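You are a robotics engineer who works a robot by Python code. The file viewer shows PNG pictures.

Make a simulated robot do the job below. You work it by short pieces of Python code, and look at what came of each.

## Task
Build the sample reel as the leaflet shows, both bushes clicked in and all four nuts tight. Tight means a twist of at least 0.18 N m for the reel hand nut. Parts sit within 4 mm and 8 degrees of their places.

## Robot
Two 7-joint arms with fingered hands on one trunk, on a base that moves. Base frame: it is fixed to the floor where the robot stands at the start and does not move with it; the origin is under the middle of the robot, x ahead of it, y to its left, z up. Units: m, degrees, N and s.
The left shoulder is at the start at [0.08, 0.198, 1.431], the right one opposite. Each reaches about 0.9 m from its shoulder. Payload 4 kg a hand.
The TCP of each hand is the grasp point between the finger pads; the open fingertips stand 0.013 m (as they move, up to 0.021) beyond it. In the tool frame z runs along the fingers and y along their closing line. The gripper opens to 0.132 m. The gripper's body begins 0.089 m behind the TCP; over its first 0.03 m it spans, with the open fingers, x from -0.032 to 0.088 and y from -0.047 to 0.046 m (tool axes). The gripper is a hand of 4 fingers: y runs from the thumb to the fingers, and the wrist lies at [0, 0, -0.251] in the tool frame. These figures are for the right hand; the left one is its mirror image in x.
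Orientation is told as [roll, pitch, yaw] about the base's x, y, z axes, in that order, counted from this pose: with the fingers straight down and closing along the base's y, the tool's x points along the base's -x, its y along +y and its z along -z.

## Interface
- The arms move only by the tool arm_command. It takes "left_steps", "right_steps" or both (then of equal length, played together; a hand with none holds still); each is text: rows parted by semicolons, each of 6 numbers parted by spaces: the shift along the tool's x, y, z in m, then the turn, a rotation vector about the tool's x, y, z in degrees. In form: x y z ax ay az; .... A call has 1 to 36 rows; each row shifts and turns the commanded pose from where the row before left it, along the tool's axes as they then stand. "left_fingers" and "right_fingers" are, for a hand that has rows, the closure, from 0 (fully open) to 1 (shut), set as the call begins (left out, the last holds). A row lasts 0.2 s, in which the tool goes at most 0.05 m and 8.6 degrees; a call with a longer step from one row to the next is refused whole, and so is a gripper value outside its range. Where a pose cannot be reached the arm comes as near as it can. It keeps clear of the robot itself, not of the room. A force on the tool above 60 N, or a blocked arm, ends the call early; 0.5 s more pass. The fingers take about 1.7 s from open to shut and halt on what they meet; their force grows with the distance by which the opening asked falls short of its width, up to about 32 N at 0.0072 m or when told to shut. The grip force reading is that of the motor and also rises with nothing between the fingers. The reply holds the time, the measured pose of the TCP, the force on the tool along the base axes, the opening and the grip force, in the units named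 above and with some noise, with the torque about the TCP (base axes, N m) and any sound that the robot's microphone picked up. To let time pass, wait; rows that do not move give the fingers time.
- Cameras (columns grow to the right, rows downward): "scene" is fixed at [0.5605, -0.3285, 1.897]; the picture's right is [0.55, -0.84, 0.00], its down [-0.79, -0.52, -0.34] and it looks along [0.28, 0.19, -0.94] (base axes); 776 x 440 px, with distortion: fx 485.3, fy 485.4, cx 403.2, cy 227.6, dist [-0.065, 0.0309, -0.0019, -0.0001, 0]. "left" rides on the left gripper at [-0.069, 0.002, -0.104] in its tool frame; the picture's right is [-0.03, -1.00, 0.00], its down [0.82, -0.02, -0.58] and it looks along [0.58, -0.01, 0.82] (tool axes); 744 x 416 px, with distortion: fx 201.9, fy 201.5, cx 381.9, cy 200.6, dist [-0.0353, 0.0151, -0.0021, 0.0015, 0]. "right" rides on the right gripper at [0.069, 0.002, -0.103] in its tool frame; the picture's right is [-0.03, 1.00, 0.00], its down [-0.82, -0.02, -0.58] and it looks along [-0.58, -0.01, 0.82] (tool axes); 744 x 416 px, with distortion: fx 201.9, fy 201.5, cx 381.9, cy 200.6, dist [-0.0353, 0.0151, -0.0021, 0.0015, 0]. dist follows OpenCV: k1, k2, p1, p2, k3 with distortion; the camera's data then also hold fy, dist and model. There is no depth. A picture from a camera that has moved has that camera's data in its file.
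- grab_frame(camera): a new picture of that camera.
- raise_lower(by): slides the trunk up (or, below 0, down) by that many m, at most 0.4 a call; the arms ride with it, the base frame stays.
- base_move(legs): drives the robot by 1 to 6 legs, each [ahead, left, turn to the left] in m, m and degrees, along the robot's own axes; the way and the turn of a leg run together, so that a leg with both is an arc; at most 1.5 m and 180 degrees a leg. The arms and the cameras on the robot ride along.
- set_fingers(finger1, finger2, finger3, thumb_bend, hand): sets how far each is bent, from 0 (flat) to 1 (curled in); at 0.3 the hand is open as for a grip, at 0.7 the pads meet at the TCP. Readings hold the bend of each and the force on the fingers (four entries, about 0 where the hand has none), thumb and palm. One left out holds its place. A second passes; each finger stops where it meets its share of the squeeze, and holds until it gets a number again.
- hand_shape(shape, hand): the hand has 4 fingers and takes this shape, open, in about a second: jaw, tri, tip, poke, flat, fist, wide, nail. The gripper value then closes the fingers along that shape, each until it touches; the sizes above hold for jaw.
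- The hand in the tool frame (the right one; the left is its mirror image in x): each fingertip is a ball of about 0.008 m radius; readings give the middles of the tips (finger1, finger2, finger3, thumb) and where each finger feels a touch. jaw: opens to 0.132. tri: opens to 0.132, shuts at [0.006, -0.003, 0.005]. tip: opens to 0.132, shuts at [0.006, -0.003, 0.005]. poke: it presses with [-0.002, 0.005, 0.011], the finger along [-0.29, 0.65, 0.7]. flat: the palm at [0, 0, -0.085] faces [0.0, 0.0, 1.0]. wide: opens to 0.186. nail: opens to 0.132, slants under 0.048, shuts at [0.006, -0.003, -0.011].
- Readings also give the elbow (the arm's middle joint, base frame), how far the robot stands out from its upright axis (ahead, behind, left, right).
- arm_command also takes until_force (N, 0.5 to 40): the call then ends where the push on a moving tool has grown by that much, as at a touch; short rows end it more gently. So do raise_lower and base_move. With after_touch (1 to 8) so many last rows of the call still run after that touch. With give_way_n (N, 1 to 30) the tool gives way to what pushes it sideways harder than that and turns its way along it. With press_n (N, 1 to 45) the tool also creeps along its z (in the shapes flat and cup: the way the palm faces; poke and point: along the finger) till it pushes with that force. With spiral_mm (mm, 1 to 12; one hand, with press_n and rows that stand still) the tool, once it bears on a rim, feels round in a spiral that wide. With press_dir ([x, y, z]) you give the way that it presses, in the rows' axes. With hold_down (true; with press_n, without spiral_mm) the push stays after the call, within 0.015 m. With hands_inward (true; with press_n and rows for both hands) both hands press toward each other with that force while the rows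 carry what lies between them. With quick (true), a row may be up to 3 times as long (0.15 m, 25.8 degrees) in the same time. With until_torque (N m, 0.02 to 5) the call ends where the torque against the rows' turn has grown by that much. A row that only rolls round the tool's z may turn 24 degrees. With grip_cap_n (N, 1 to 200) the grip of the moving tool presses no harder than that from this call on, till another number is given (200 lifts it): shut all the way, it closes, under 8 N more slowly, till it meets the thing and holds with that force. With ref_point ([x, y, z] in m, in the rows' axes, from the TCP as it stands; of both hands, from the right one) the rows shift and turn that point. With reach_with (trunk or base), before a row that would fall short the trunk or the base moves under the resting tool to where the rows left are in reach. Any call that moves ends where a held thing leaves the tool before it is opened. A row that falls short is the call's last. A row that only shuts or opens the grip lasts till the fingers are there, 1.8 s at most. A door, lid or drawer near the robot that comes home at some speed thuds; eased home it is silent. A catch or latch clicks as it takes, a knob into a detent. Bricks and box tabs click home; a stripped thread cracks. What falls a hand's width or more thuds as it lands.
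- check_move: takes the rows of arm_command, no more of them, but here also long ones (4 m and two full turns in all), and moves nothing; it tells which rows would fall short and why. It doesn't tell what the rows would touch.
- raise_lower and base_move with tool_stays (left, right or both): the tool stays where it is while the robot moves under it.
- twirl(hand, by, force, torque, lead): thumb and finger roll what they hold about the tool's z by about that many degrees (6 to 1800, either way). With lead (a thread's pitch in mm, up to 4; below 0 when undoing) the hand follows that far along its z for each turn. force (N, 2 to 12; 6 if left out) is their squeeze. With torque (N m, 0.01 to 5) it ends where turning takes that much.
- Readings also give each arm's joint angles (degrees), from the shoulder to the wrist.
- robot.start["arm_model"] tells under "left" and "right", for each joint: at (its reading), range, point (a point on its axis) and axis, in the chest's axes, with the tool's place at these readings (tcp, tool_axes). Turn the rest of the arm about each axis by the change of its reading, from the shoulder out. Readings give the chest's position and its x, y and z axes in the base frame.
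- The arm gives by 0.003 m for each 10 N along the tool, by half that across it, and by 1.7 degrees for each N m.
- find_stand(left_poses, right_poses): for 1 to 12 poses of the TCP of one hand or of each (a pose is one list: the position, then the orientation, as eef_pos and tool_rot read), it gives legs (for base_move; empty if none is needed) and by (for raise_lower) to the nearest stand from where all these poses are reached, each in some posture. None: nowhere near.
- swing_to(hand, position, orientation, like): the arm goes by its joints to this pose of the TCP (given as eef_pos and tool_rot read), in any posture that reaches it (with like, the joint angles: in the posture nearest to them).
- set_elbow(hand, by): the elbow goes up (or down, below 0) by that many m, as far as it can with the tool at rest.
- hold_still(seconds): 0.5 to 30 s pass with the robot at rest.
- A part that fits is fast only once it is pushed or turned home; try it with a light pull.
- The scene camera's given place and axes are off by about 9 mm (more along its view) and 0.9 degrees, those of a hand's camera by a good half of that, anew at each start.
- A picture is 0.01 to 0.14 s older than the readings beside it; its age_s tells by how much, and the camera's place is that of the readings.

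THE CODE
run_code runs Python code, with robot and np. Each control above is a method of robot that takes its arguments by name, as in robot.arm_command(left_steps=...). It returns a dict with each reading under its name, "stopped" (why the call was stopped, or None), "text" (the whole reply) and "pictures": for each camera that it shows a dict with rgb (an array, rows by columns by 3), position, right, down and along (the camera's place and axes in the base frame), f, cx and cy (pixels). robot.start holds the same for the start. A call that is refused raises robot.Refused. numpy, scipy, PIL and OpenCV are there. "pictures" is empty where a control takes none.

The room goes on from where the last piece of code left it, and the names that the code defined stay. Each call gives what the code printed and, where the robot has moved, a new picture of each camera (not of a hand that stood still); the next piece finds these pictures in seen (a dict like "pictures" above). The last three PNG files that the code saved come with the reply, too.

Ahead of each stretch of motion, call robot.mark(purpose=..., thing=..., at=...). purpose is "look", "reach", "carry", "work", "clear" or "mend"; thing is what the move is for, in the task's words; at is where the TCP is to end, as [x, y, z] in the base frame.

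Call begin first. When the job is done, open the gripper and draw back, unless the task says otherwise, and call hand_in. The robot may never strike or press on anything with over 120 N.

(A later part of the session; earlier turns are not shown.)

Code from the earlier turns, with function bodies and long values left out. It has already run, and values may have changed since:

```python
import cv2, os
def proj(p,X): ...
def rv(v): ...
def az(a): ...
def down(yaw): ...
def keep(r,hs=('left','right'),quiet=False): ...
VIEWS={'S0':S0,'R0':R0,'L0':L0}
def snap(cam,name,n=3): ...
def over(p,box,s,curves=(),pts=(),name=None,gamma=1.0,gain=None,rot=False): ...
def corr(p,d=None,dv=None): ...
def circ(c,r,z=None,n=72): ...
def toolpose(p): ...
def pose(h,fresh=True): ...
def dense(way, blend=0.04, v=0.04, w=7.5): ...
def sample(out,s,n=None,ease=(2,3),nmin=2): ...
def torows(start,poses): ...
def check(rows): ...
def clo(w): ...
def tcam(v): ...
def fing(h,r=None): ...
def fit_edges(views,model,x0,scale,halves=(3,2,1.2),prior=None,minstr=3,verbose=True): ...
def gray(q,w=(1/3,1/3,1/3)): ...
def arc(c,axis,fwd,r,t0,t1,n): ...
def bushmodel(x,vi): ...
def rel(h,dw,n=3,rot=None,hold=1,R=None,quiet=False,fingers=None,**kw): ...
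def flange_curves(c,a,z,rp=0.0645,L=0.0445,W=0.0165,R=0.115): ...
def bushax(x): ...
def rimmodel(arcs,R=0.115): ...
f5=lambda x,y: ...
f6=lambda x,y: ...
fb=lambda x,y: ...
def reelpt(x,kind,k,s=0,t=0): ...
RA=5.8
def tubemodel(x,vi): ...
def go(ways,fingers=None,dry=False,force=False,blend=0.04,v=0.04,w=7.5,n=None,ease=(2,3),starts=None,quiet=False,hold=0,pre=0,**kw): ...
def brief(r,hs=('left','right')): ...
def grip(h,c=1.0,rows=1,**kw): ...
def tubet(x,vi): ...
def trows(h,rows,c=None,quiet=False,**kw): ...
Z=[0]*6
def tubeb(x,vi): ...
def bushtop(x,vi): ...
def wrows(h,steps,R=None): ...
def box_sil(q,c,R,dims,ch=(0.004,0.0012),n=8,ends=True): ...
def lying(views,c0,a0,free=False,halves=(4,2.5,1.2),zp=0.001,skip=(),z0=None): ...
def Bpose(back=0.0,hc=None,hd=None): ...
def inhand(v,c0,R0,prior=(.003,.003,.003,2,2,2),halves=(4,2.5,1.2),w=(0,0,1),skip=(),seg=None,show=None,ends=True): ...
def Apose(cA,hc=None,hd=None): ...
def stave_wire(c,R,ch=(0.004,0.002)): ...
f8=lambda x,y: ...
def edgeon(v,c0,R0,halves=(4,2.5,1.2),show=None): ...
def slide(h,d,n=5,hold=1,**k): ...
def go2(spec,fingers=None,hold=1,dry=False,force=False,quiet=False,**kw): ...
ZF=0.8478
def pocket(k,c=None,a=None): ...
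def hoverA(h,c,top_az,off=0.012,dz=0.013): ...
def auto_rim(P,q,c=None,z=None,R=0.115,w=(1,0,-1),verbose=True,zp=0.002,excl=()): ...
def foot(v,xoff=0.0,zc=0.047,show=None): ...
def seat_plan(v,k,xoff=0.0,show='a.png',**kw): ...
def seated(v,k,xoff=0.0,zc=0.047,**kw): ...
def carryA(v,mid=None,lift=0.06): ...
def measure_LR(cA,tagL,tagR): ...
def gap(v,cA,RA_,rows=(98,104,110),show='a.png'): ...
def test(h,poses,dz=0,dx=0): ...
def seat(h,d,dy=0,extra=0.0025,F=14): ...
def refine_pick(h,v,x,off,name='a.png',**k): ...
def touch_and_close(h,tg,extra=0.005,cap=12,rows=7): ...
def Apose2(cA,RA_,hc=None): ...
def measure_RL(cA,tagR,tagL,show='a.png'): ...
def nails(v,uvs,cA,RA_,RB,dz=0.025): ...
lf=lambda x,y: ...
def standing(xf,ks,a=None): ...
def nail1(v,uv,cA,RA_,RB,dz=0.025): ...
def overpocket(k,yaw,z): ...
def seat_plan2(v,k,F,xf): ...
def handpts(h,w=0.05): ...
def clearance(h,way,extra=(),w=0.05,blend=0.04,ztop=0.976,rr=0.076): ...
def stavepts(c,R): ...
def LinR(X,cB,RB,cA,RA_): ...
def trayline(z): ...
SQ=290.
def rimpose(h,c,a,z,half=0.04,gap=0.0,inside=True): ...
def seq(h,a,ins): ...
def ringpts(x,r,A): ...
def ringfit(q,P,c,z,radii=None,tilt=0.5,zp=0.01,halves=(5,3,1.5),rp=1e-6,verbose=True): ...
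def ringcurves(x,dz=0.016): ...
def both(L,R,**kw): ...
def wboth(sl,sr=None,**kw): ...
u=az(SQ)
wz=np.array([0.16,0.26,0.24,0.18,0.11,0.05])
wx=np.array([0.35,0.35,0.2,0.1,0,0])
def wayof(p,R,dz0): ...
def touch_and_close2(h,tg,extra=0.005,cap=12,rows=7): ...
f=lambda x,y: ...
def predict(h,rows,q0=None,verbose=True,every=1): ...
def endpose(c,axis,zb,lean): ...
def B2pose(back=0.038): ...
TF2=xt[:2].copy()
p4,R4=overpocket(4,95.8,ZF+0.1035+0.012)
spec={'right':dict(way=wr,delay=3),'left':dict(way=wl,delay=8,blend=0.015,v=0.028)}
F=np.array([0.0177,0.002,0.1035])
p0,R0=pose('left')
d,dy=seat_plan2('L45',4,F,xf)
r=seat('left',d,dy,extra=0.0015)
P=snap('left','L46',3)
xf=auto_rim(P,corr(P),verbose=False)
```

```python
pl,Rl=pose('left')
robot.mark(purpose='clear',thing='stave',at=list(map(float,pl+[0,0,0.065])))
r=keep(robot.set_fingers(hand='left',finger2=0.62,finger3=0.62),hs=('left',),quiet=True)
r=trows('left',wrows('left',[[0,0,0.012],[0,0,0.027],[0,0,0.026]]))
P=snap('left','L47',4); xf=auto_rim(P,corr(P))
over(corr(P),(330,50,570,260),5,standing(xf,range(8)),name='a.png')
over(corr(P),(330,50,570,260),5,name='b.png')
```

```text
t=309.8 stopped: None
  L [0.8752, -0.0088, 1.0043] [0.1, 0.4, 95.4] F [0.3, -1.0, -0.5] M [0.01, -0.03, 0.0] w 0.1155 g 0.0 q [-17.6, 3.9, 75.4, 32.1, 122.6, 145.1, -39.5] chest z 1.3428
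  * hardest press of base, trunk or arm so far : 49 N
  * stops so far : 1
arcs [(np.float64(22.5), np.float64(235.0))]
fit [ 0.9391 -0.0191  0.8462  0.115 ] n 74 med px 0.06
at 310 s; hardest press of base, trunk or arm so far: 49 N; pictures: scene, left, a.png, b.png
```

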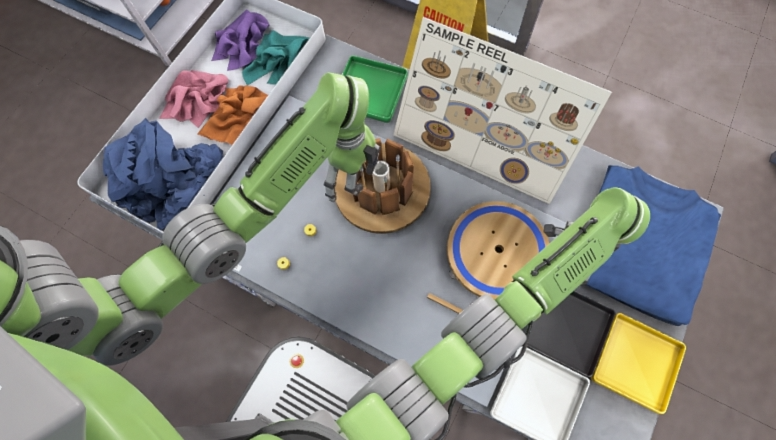

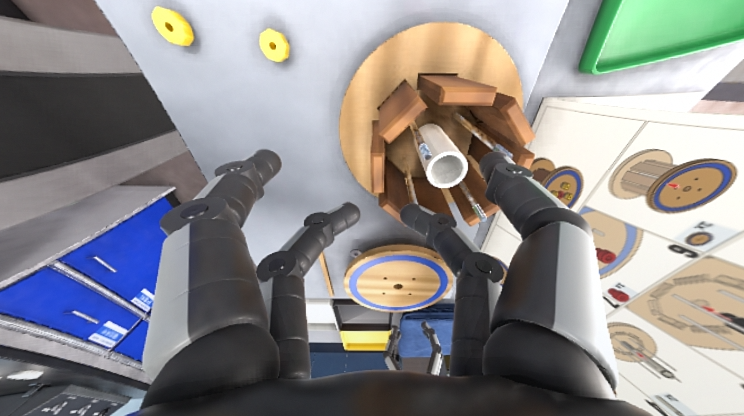

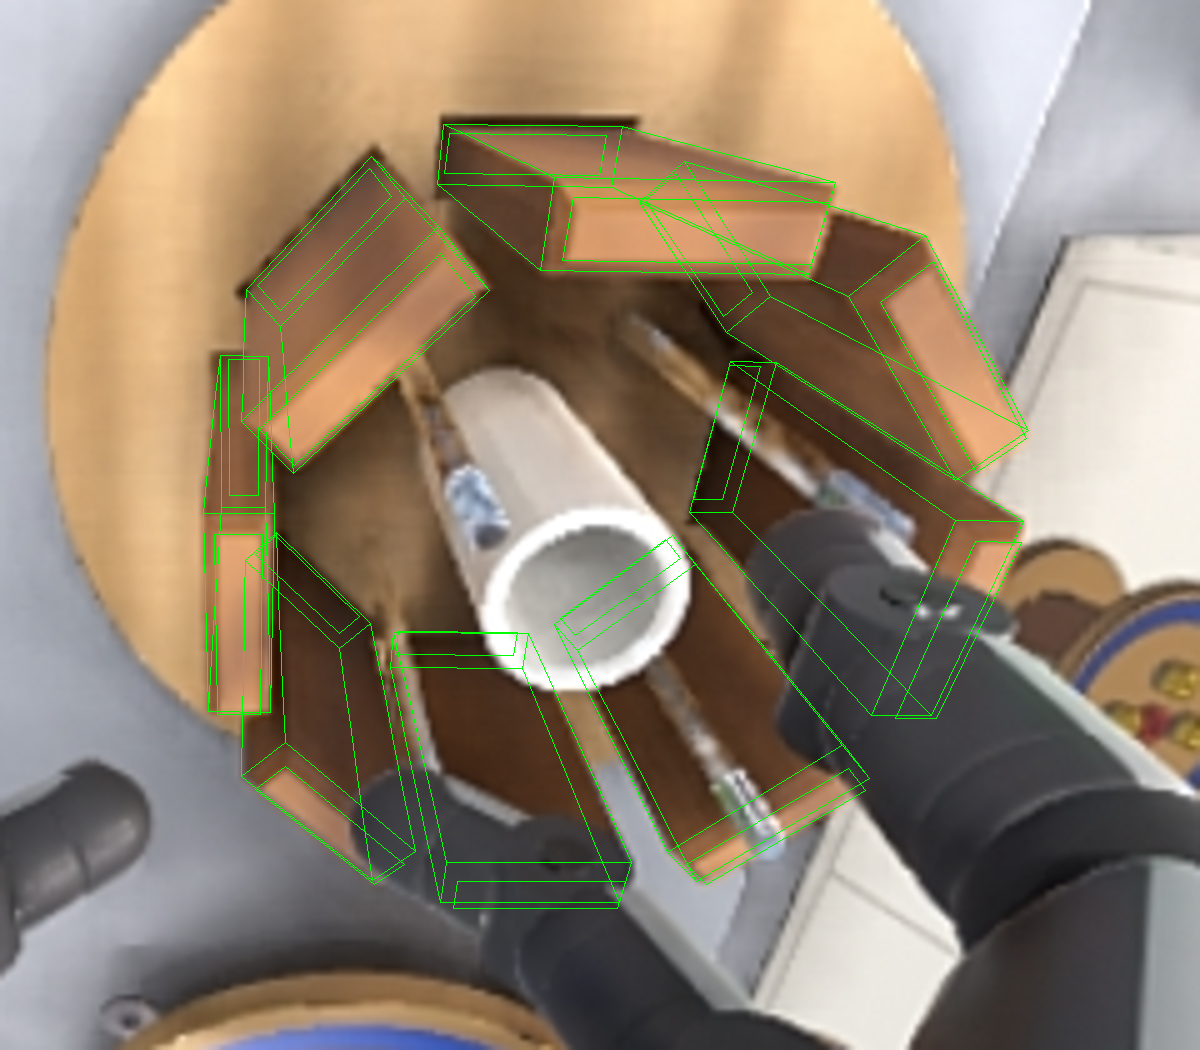

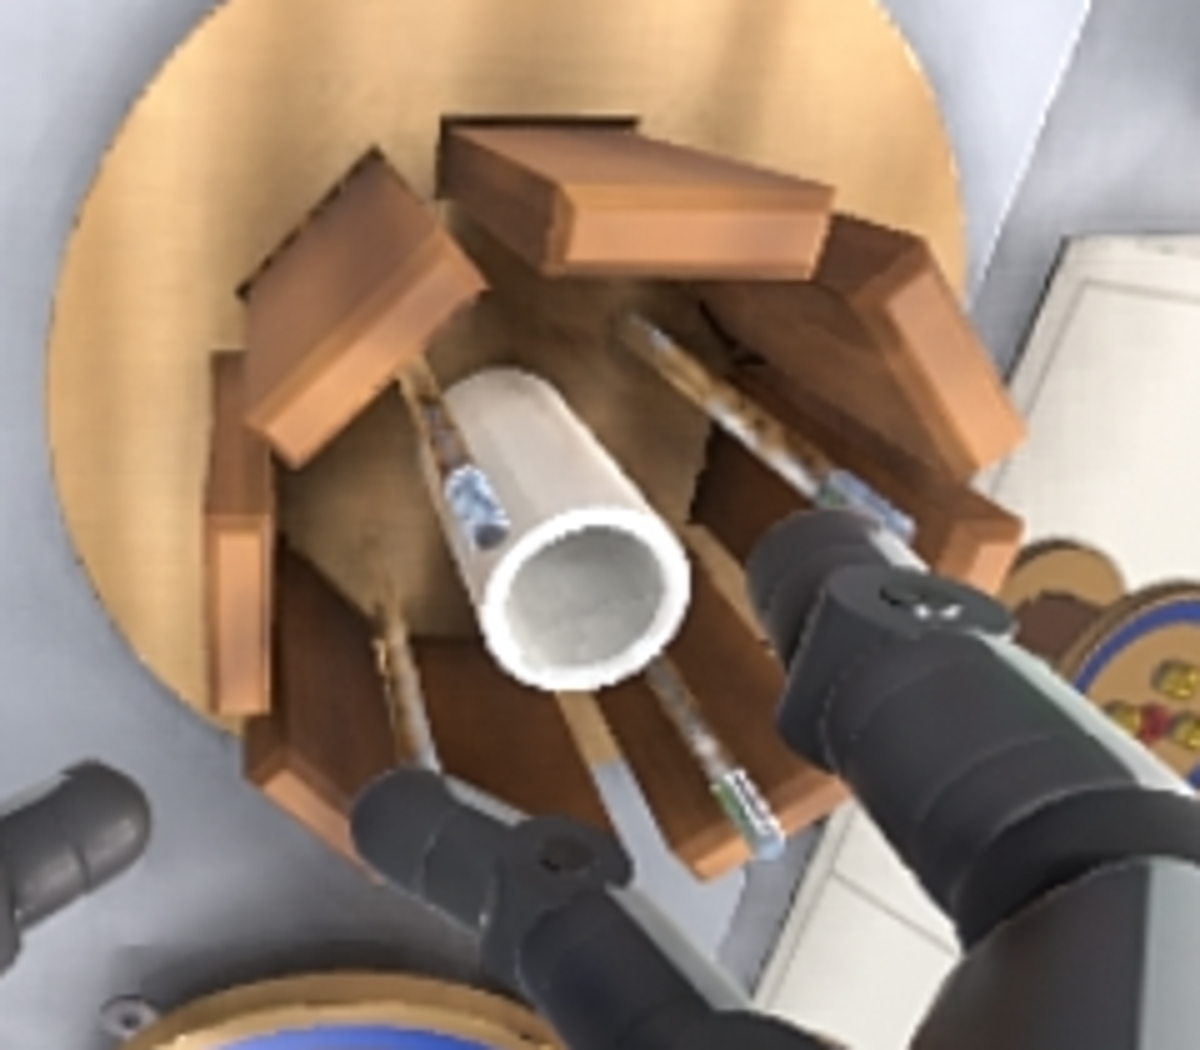

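```python
q=corr(P); g=gray(P,(0.33,0.33,0.33))
A=np.arange(0,360,8.)
m=lambda x,vi:[(np.array([np.r_[x[:2],xf[2]+0.088]+x[2]*az(a) for a in A]),0),(np.array([np.r_[x[:2],xf[2]+0.088]+x[3]*az(a) for a in A]),0)]
xtb=fit_edges([(q,g)],m,[xf[0],xf[1],0.0165,0.013],[.001]*4,halves=(2.5,1.5,1)); print('tube top off centre',xtb[:2]-xf[:2])
rods=lambda c,z,a0=50.8,r=0.0412:[np.r_[c[:2],z]+r*az(a0+90*k) for k in range(4)]
cs=[c for c,s in m(xtb,0)]
for X in rods(xf,xf[2]):
    cs+=[np.array([X+[0,0,z]+rr*az(a) for a in np.arange(0,361,20.)]) for z,rr in((0.1064,0.003),(0.126,0.002))]
over(q,(405,130,505,235),10,cs,name='a.png')
```

```text
fit [ 0.9396 -0.0194  0.0148  0.0148] n 90 med px 0.12
tube top off centre [ 0.0005 -0.0003]
at 310 s; hardest press of base, trunk or arm so far: 49 N; pictures: a.png
```

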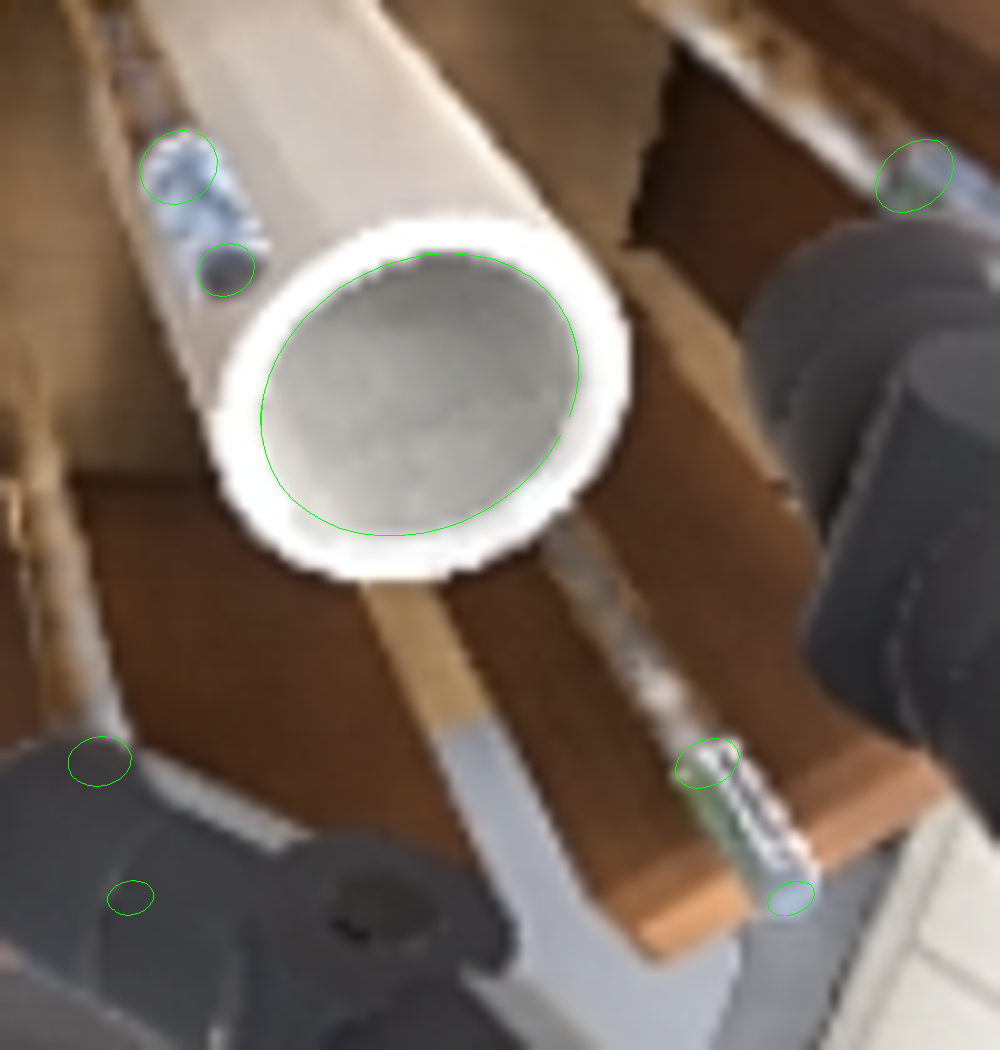

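```python
pHl,RHl=rimpose('left',TF2,SQ-180,0.900,gap=0.008,inside=False)
way=[(np.array([0.885,-0.15,1.0]),RHl),(pHl+[0,0,0.04],RHl),(pHl,RHl)]
print(clearance('left',way,w=0.1,blend=0.03),pHl)
RCm=np.array([0.939,-0.019])
def seq2(h,a,ins): return [rimpose(h,c,a,z,inside=ins) for c,z in ((TF2,0.866),(TF2,1.008),(RCm,1.008),(RCm,0.952))]
print(test('left',way+seq2('left',SQ-180,False))); print(test('right',seq2('right',SQ,True)))
robot.mark(purpose='reach',thing='top flange',at=list(map(float,pHl-[0,0,0.033])))
pr,Rr=pose('right')
r=go2({'left':dict(way=way,blend=0.03),'right':dict(way=[(pr-[0,0,0.005],Rr)],n=3)},fingers={'left':clo(0.064),'right':clo(0.064)}); assert not r['stopped']
PL=snap('left','L48',3); PR=snap('right','R69',3); S=snap('scene','S9',4)
xl=ringfit(corr(PL),PL,TF2,0.868); xr=ringfit(corr(PR),PR,TF2,0.870,tilt=0.2)
for h,P,x in(('left',PL,xl),('right',PR,xr)):
    p,R=toolpose(P); print(h,p,'flange in tool',R.T@(x[:3]-p))
over(corr(S),(330,135,440,240),9,[np.linspace(X+[0,0,0.1],X+[0,0,0.126],2) for X in rods(RCm,ZF)],name='a.png')
```

```text
(np.float64(0.0059), np.float64(0.887)) [ 0.8985 -0.1963  0.9   ]
every row is in reach
every row is in reach
t=312.0 stopped: None
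  L [0.897, -0.1951, 0.8995] [0.1, -0.1, 109.7] F [-0.1, -0.2, 0.1] M [-0.01, -0.04, -0.02] w 0.0639 g 0.1 q [-35.9, 36.5, 26.0, 32.4, 141.2, 116.5, 11.9] chest z 1.3437
  R [0.9949, -0.4659, 0.9] [-0.1, 0.0, -70.1] F [0.4, -0.1, 0.7] M [-0.01, 0.0, 0.01] w 0.0634 g 0.1 q [22.1, 41.1, 19.5, 34.0, 38.5, -115.8, 1.4] chest z 1.3437
  * hardest press of base, trunk or arm so far : 49 N
  * stops so far : 1
    left rows 10 at [ 0.8956 -0.1956  0.8991] miss mm [-3.   0.7 -0.9] deg [-0.    0.13 -0.17]
    right rows 10 at [ 0.9955 -0.4662  0.9014] miss mm [-1.4  0.7  0.4] deg [-0.05  0.01 -0.08]
fit [ 0.9458 -0.3298  0.8681 -0.1573 -0.3279  0.0883  0.1041] n 227 med px 0.02
  arcs [(np.float64(2.0), np.float64(20.0)), (np.float64(92.0), np.float64(130.0)), (np.float64(198.0), np.float64(356.0))]
fit [ 0.9466 -0.3293  0.869  -0.2199 -0.2564  0.0883  0.1041] n 89 med px 0.03
  arcs [(np.float64(248.0), np.float64(328.0))]
left [ 0.8956 -0.1956  0.8991] flange in tool [ 0.1432 -0.0018  0.0309]
right [ 0.9955 -0.4662  0.9014] flange in tool [0.1454 0.0004 0.0322]
at 312 s; hardest press of base, trunk or arm so far: 49 N; pictures: scene, right, left, a.png
```

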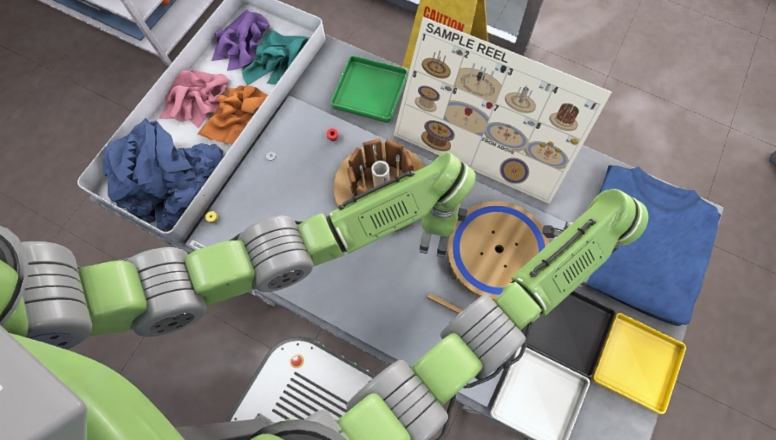

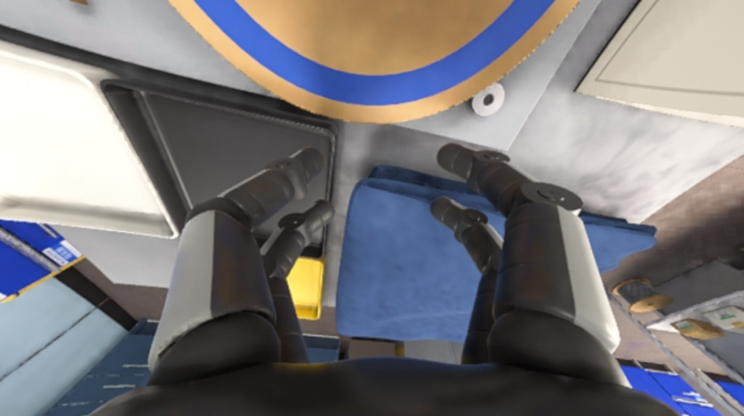

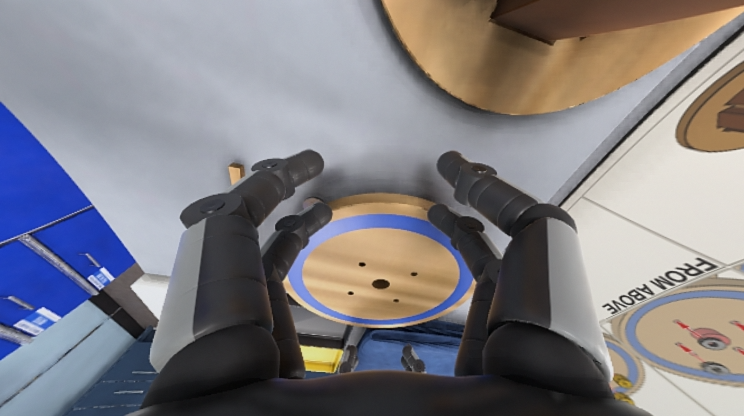

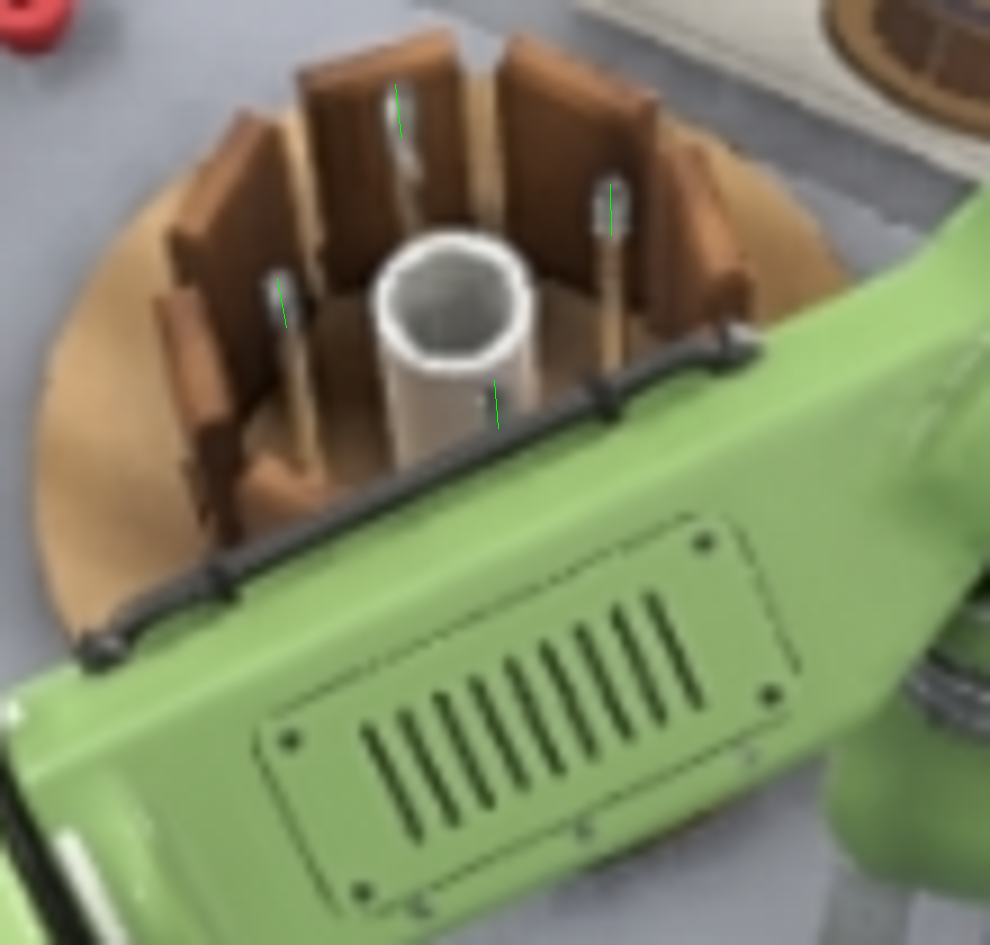

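```python
def holes(q,P,x,a0=50.,rh=0.0036,half=(3,1.5,1.0),verbose=True):
    g=gray(P,(1,0,0)); Rt=rv([x[3],x[4],0]); A=np.arange(0,360,15.)
    def m(y,vi):
        c=x[:3]+[y[0],y[1],0]
        cs=[(np.array([c+Rt@(y[3]*az(y[2]+90*k)+y[4]*az(a)) for a in A]),0) for k in range(4)]
        return cs+[(np.array([c+Rt@(y[5]*az(a)) for a in A]),0)]
    # start from the dark blobs
    best=None
    for a in np.arange(a0-6,a0+6,0.5):
        us=proj(q,np.array([x[:3]+Rt@(0.0412*az(a+90*k)) for k in range(4)])).astype(np.float32)
        v=cv2.remap(g.astype(np.float32),us[:,:1],us[:,1:],cv2.INTER_LINEAR).sum()
        if best is None or v<best[0]: best=(v,a)
    y=fit_edges([(q,g)],m,[0,0,best[1],0.0412,rh,0.0095],[.001,.001,1,.001,.001,.001],halves=half,prior=[.003,.003,5,.002,.001,.002],verbose=verbose)
    return y,[c for c,s in m(y,0)]
yl,cs=holes(corr(PL),PL,xl,half=(1.5,1.0)); over(corr(PL),(340,250,430,315),10,cs,name='a.png')
xs=ringfit(corr(S),S,TF2,0.868,tilt=1e-4,zp=0.001,halves=(2,1.5,1)); ys,cs=holes(corr(S),S,xs,half=(1.5,1.0))
Rl=pose('left')[1]; Rr=pose('right')[1]
dl=(0.1432-0.1383)*u+Rl@np.array([0,-0.0018,0])+[0,0,-0.034]; dr=-(0.1454-0.1383)*u+Rr@np.array([0,0.0004,0])+[0,0,-0.035]
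f=lambda d:[[d[0]*a,d[1]*a,d[2]*b] for a,b in zip(wx,wz)]
r=wboth(f(dl),f(dr),until_force=3); assert not r['stopped']
PL=snap('left','L49',2); PR=snap('right','R70',2)
xl=ringfit(corr(PL),PL,xl[:2],xl[2],tilt=0.2); xr=ringfit(corr(PR),PR,xr[:2],xr[2],tilt=0.2)
for h,P,x in(('left',PL,xl),('right',PR,xr)):
    p,R=toolpose(P); print(h,p,'flange in tool',R.T@(x[:3]-p))
```

```text
fit [-0.0002  0.0003 48.5439  0.041   0.0033  0.0099] n 126 med px 0.08
fit [ 0.9474 -0.33    0.8669 -0.     -0.      0.0883  0.1041] n 257 med px 0.01
  arcs [(np.float64(2.0), np.float64(70.0)), (np.float64(88.0), np.float64(212.0)), (np.float64(304.0), np.float64(356.0))]
fit [-0.0002 -0.0001 48.5226  0.0411  0.003   0.0095] n 126 med px 0.05
t=314.1 stopped: None
  L [0.9005, -0.1984, 0.8658] [0.1, 0.0, 109.8] F [-0.7, 0.0, 1.2] M [0.03, -0.01, 0.01] w 0.0639 g 0.1 q [-36.0, 41.5, 17.4, 29.9, 145.7, 107.6, 16.5] chest z 1.3437
  R [0.9925, -0.4604, 0.865] [-0.1, 0.0, -70.1] F [-1.0, 0.2, -0.2] M [-0.01, 0.01, 0.0] w 0.0638 g 0.1 q [21.6, 41.8, 14.9, 33.0, 34.9, -108.7, -1.7] chest z 1.3437
  * hardest press of base, trunk or arm so far : 49 N
  * stops so far : 1
fit [ 0.9445 -0.3281  0.8669  0.0519  0.011   0.0883  0.1041] n 189 med px 0.03
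  arcs [(np.float64(82.0), np.float64(134.0)), (np.float64(230.0), np.float64(356.0))]
fit [ 0.9458 -0.3283  0.8685 -0.6347 -0.4217  0.0883  0.1041] n 91 med px 0.03
  arcs [(np.float64(248.0), np.float64(330.0))]
left [ 0.8991 -0.1986  0.8648] flange in tool [ 0.1372  0.0014 -0.0023]
right [ 0.9919 -0.459   0.8652] flange in tool [ 0.1386  0.0012 -0.0033]
at 314 s; hardest press of base, trunk or arm so far: 49 N; pictures: scene, right, left, a.png
```

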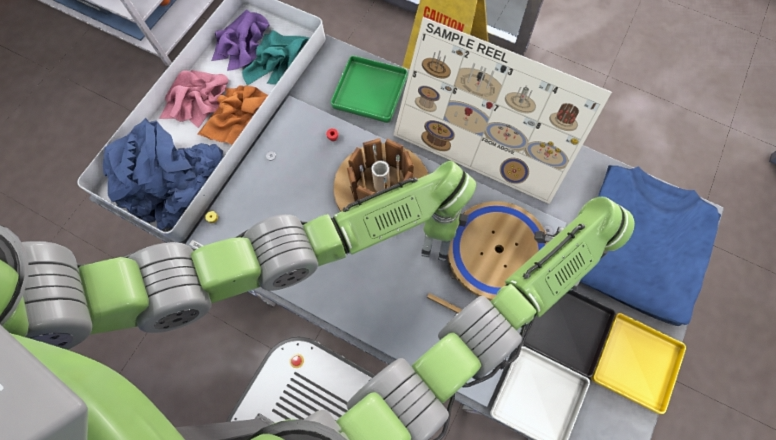

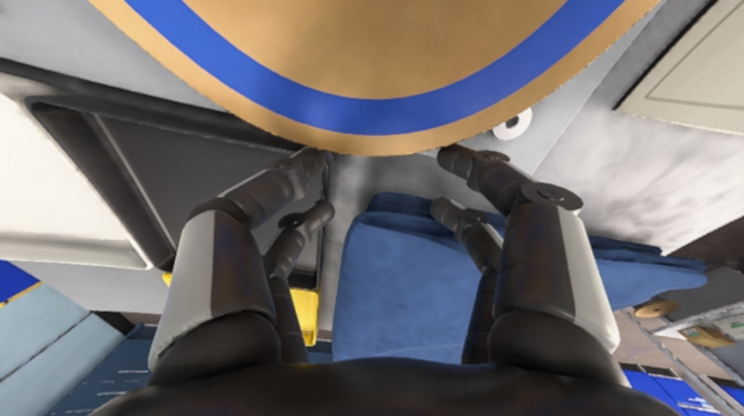

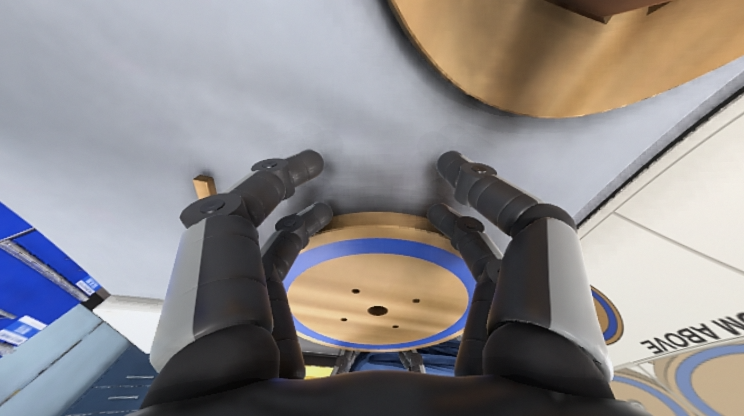

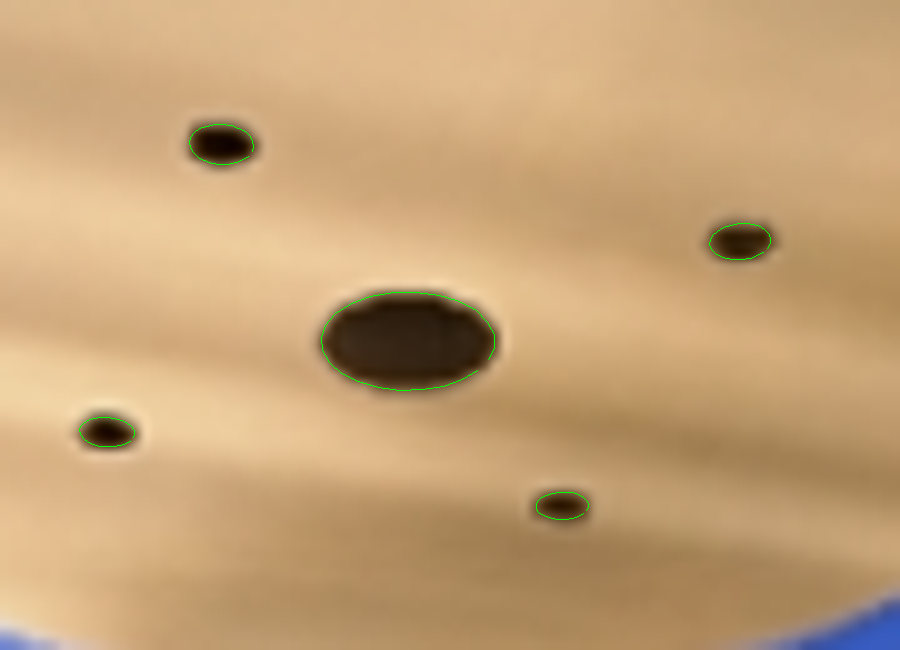

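```python
robot.mark(purpose='carry',thing='top flange',at=[0.893,0.107,0.954])
sl=[0.003*u+0.001*az(200),0.003*u,0.003*u,0.002*u,[0,0,0],[0,0,0.004],[0,0,0.006],[0,0,0.005]]+[[0,0,0]]*2
sr=[-0.0043*u+0.001*az(20),-0.003*u,-0.003*u,-0.002*u,[0,0,0],[0,0,0.003],[0,0,0.005],[0,0,0.004]]+[[0,0,0]]*2
r=wboth(sl,sr); fing('left'); fing('right')
def meas(tag,c,z):
    global PL,PR,xl,xr,yl
    PL=snap('left','L'+tag,3); PR=snap('right','R'+tag,2)
    xl=ringfit(corr(PL),PL,c,z,tilt=0.7,halves=(5,3,1.5)); xr=ringfit(corr(PR),PR,c,z+0.001,tilt=0.2)
    yl,cs=holes(corr(PL),PL,xl,half=(1.5,1.0))
    for h,P,x in(('left',PL,xl),('right',PR,xr)):
        p,R=toolpose(P); print(h,p,'flange in tool',R.T@(x[:3]-p))
    return cs
cs=meas('f1',TF2,0.879)
```

```text
t=316.6 stopped: None
  L [0.9028, -0.205, 0.8765] [0.5, -0.7, 109.8] F [-5.4, 14.0, -2.2] M [0.14, 0.1, -0.1] w 0.0648 g 0.1 q [-36.6, 43.9, 16.8, 28.3, 144.9, 108.9, 16.5] chest z 1.344
  R [0.9929, -0.4521, 0.8769] [0.1, -0.5, -70.0] F [5.3, -14.8, -2.0] M [-0.11, -0.11, 0.1] w 0.0653 g 0.0 q [20.7, 38.2, 19.4, 35.4, 36.5, -112.8, 1.1] chest z 1.344
  * left_mean force : [-4.86, 14.4, -1.98]
  * left_touch : [None, [0.0229, 0.0392, 0.0062], [0.0246, -0.0388, 0.0049], None]
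  * right_mean force : [5.06, -14.66, -1.83]
  * right_touch : [[0.024, 0.0392, 0.0051], None, None, [0.0244, -0.0387, 0.0047]]
  * hardest press of base, trunk or arm so far : 49 N
  * stops so far : 1
  tips [[-0.0176, 0.0401, 0.0049], [0.0185, 0.041, 0.0057], [0.018, -0.041, 0.0049], [-0.0193, -0.0395, 0.0049]] bend [0.51, 0.5, 0.5, 0.51] ff [0.0, 8.8, 7.1, 0.0, 0.0, 0.0]
  tips [[0.0181, 0.0418, 0.005], [-0.0182, 0.0399, 0.0054], [-0.0175, -0.0406, 0.0048], [0.0191, -0.041, 0.0055]] bend [0.5, 0.51, 0.51, 0.5] ff [6.4, 0.1, 0.0, 0.1, 9.1, 0.0]
fit [ 0.9464 -0.3287  0.878  -0.2151  0.1154  0.0883  0.1041] n 183 med px 0.02
  arcs [(np.float64(86.0), np.float64(134.0)), (np.float64(230.0), np.float64(354.0))]
fit [ 0.9461 -0.3289  0.8796 -0.9892 -0.332   0.0883  0.1041] n 105 med px 0.10
  arcs [(np.float64(240.0), np.float64(336.0))]
fit [-0.0003  0.0005 48.5699  0.041   0.0034  0.01  ] n 126 med px 0.08
left [ 0.9018 -0.2055  0.8753] flange in tool [ 0.131   0.0001 -0.0046]
right [ 0.9907 -0.4527  0.8783] flange in tool [ 0.1315  0.0002 -0.0029]
at 317 s; hardest press of base, trunk or arm so far: 49 N; pictures: scene, right, left
```

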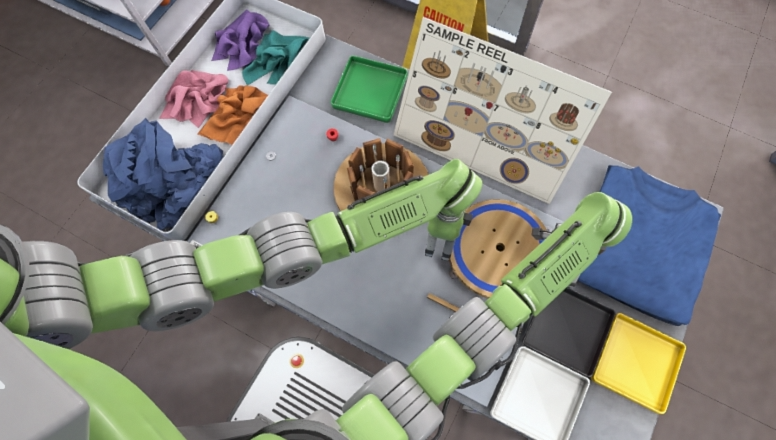

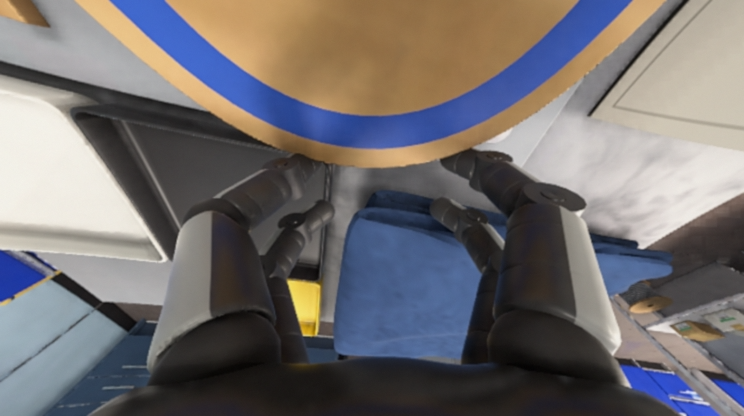

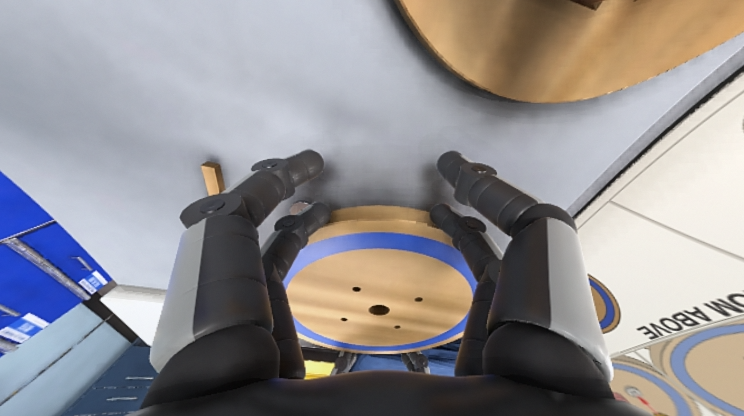

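```python
def rigid(c0,path,extra=None):
    """path: list of (centre shift, rotation matrix) from the present state; rows for both hands"""
    out={}
    for h in('left','right'):
        p,R=pose(h); ps=[]
        for i,(d,Rd) in enumerate(path):
            e=np.zeros(3) if extra is None else extra[h](i/(len(path)-1) if len(path)>1 else 1)
            ps.append((c0+d+Rd@(p-c0)+e,Rd@R))
        out[h]=torows((p,R),ps)
    return out
c0=np.r_[0.5*(xl[:2]+xr[:2]),0.879]; D=np.r_[RCm-c0[:2],0]; I3=np.eye(3); Rd=rv([0,0,2.25])
o,s=dense([(np.zeros(3),I3),(np.array([0,0,0.131]),I3),(D+[0,0,0.131],Rd),(D+[0,0,0.126],Rd)],0.035,0.024,7.5)
path=sample(o,s,ease=(3,4)); print(len(path)); print(np.round([p for p,R in path],3)[:9])
rows=rigid(c0,path,extra={'left':lambda t:0.001*u*min(1,5*t),'right':lambda t:-0.001*u*min(1,5*t)})
rows={h:v+[Z]*3 for h,v in rows.items()}; t=check(rows); print(t, predict('right',rows['right'],verbose=False)[0])
if 'fall short' not in t:
    r=both(rows['left'],rows['right']); fing('left'); fing('right')
    cs=meas('f2',RCm,1.004)
```

```text
22
[[ 0.     0.     0.006]
 [ 0.     0.     0.018]
 [ 0.     0.     0.035]
 [ 0.     0.     0.059]
 [ 0.     0.     0.082]
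 [-0.     0.001  0.106]
 [-0.     0.013  0.125]
 [-0.001  0.035  0.131]
 [-0.001  0.058  0.131]]
every row is in reach [0.155 0.325 0.548]
t=321.7 stopped: None
  L [0.8894, 0.1031, 1.0048] [-0.1, -0.6, 112.3] F [-5.3, 13.3, -2.6] M [0.09, 0.04, 0.04] w 0.0639 g 0.0 q [-5.1, 4.2, 74.3, 32.4, 122.5, 143.9, -34.6] chest z 1.3483
  R [0.9898, -0.1394, 1.0044] [-0.3, -0.8, -67.8] F [5.0, -13.2, -1.4] M [-0.13, -0.05, 0.14] w 0.0638 g 0.1 q [-10.9, 33.5, 47.7, 23.1, 47.0, -131.3, 41.3] chest z 1.3483
  * left_mean force : [-4.93, 13.84, -1.59]
  * left_touch : [None, [0.0223, 0.0381, 0.0049], [0.0235, -0.0378, 0.0051], None]
  * right_mean force : [4.86, -13.71, -2.34]
  * right_touch : [[0.0238, 0.0379, 0.0045], None, None, [0.0238, -0.0379, 0.0041]]
  * hardest press of base, trunk or arm so far : 49 N
  * stops so far : 1
  tips [[-0.0176, 0.0401, 0.0049], [0.0179, 0.04, 0.0047], [0.0174, -0.0399, 0.0042], [-0.0193, -0.0395, 0.0049]] bend [0.51, 0.5, 0.51, 0.51] ff [0.0, 8.1, 9.0, 0.0, 0.1, 0.0]
  tips [[0.0176, 0.0399, 0.0051], [-0.0182, 0.0399, 0.0054], [-0.0175, -0.0406, 0.0048], [0.0181, -0.041, 0.0049]] bend [0.51, 0.51, 0.51, 0.51] ff [7.0, 0.1, 0.0, 0.0, 9.9, 0.0]
fit [ 0.938  -0.0185  1.0059 -0.4028  0.2023  0.0883  0.1041] n 175 med px 0.02
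  arcs [(np.float64(90.0), np.float64(136.0)), (np.float64(236.0), np.float64(354.0))]
fit [ 0.9382 -0.0182  1.007  -0.9644  0.0032  0.0883  0.1041] n 103 med px 0.10
  arcs [(np.float64(244.0), np.float64(338.0))]
fit [-0.0002  0.0004 51.0368  0.041   0.0033  0.01  ] n 126 med px 0.10
left [0.8882 0.1032 1.0034] flange in tool [ 0.1314  0.0002 -0.0039]
right [ 0.988  -0.1402  1.006 ] flange in tool [ 0.1318  0.     -0.0029]
at 322 s; hardest press of base, trunk or arm so far: 49 N; pictures: scene, right, left
```

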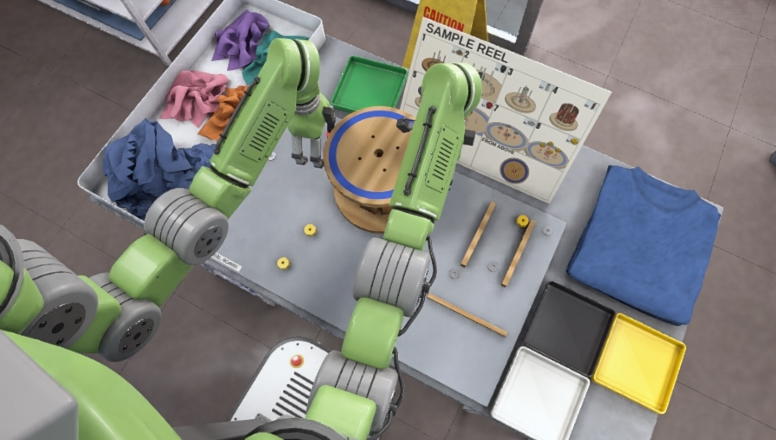

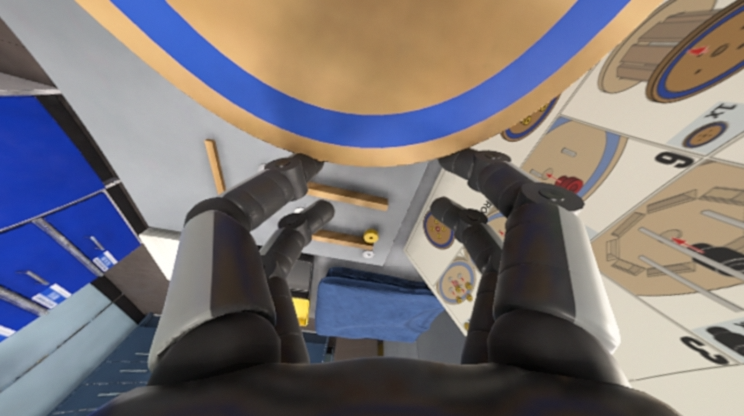

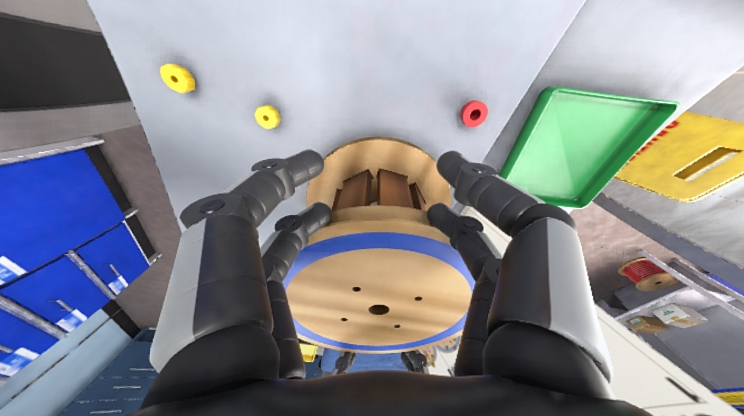

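```python
q=corr(PL)
over(q,(295,125,470,225),8,flange_curves(RCm,RA,0.8455)+[circ(np.r_[RCm,0.8455-0.016],0.115)]+standing([RCm[0],RCm[1],0.8455],[2,3]),name='a.png')
S=snap('scene','S10',6); qs=corr(S)
xs=ringfit(qs,S,RCm,1.0065,tilt=0.3,zp=0.0005,halves=(2,1.5,1)); ys,cs=holes(qs,S,xs,half=(1.5,1.0))
over(qs,(320,100,420,235),8,cs+ringcurves(xs)+[circ(np.r_[RCm,0.847],0.115)],pts=rods(RCm,xs[2]),name='b.png')
```

```text
fit [ 0.9394 -0.0189  1.0064 -0.6025  0.4058  0.0883  0.1041] n 229 med px 0.01
  arcs [(np.float64(8.0), np.float64(228.0))]
fit [-0.0001  0.     50.9731  0.041   0.0031  0.0095] n 126 med px 0.05
at 322 s; hardest press of base, trunk or arm so far: 49 N; pictures: a.png, b.png
```

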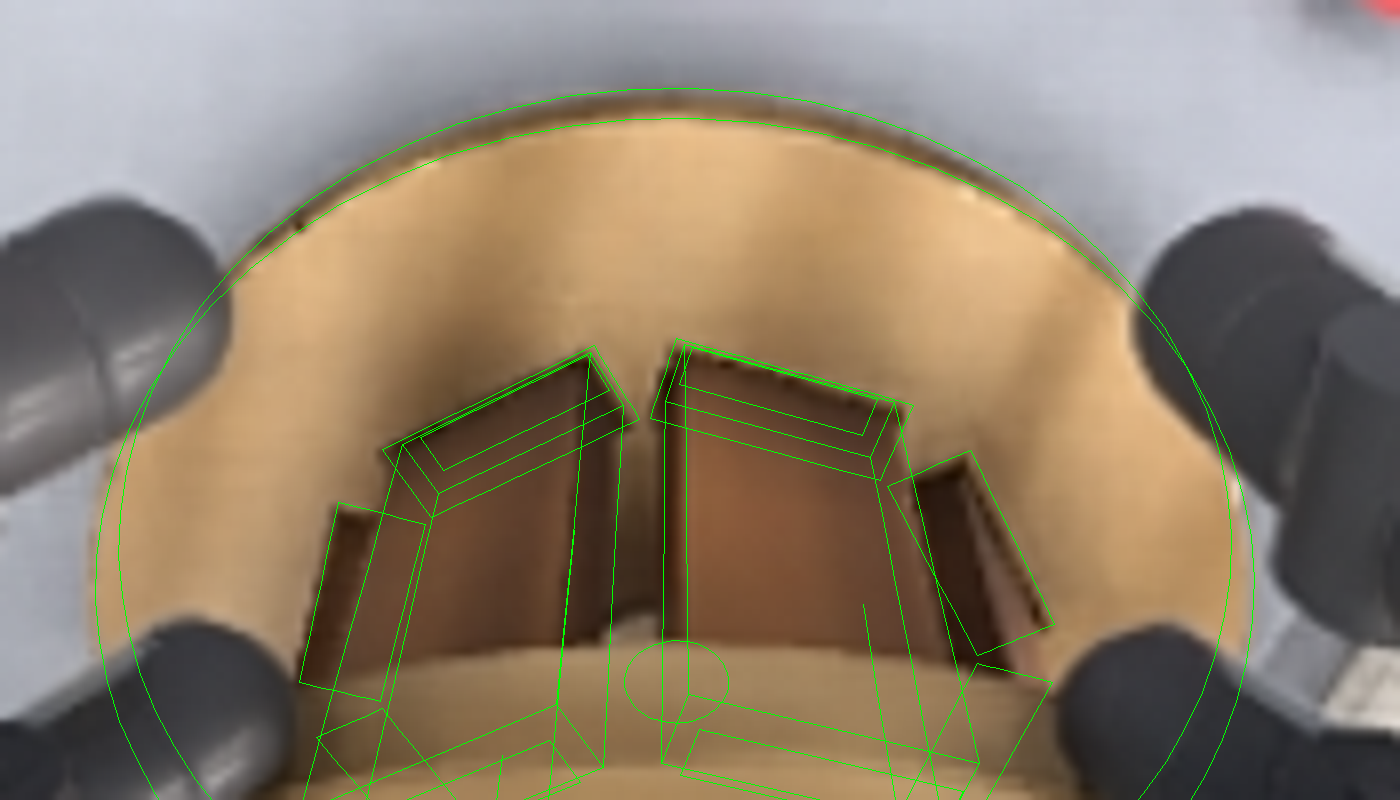

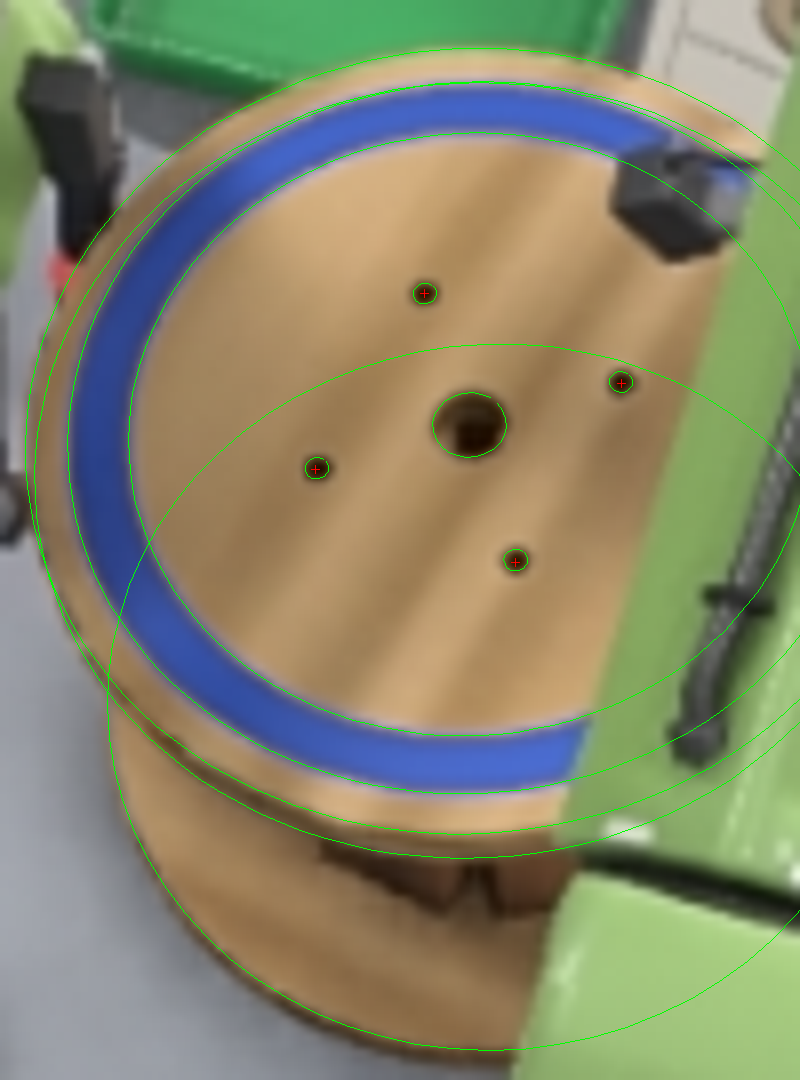

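```python
def basefit(PL,c=RCm,z=0.8455,zp=0.002,show=None):
    q=corr(PL); g=gray(PL,(0.8,0,-0.3)); cp=q['position']
    def m(x,vi):
        c=np.r_[x[:3]]; cs=[(np.array([c+0.115*az(a) for a in np.arange(80,146,2.)]),0)]
        for k in(1,2,3,4):
            n=az(x[3]+45*k); t=az(x[3]+45*k+90); lo,hi=(-0.019,0.019)
            cs.append((np.array([c+(0.0645+0.00825)*n+s*t for s in np.linspace(lo,hi,8)]),0))
        return cs
    def m2(x,vi):
        if vi==0: return m(x,vi)
        return [(np.array([x[:3]+0.115*az(a) for a in rng]),0) for rng in SIDE]
    x=fit_edges([(q,g),(q,gray(PL,(1,0,-1)))],m2,np.r_[c,z,RA],[.001]*3+[1],halves=(2,1.2,1),prior=[.01,.01,zp,0.3])
    if show: over(q,show,8,[c for vi in(0,1) for c,s in m2(x,vi)],name='a.png')
    return x
SIDE=[np.arange(184,200,1.5),np.arange(24,38,1.5)]
xb=basefit(PL,show=(295,125,470,225))
print('top minus base (left cam)',xl[:2]+yl[:2]-xb[:2],'height',xl[2]-xb[2],'turn',yl[2]-45-xb[3])
S8=VIEWS['S3']; xbs=auto_rim(S8,corr(S8),z=0.847,zp=1e-5)
print('scene: top minus base',xs[:2]+ys[:2]-xbs[:2],'if height is',xs[2]-0.847)
dz=(xl[2]-xb[2])-(xs[2]-0.847); rayd=(np.r_[RCm,1.0]-qs['position']); print('scene with left cam height',xs[:2]+ys[:2]+rayd[:2]/rayd[2]*dz-xbs[:2])
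```

```text
fit [ 0.9379 -0.0193  0.8461  5.7591] n 89 med px 0.13
top minus base (left cam) [-0.0001  0.0012] height 0.15982320441417663 turn 0.27768580379555985
arcs [(np.float64(67.5), np.float64(140.0))]
fit [ 0.9389 -0.0194  0.847   0.115 ] n 28 med px 0.05
scene: top minus base [0.0004 0.0005] if height is 0.15942660086591887
scene with left cam height [0.0003 0.0004]
at 322 s; hardest press of base, trunk or arm so far: 49 N; pictures: a.png
```

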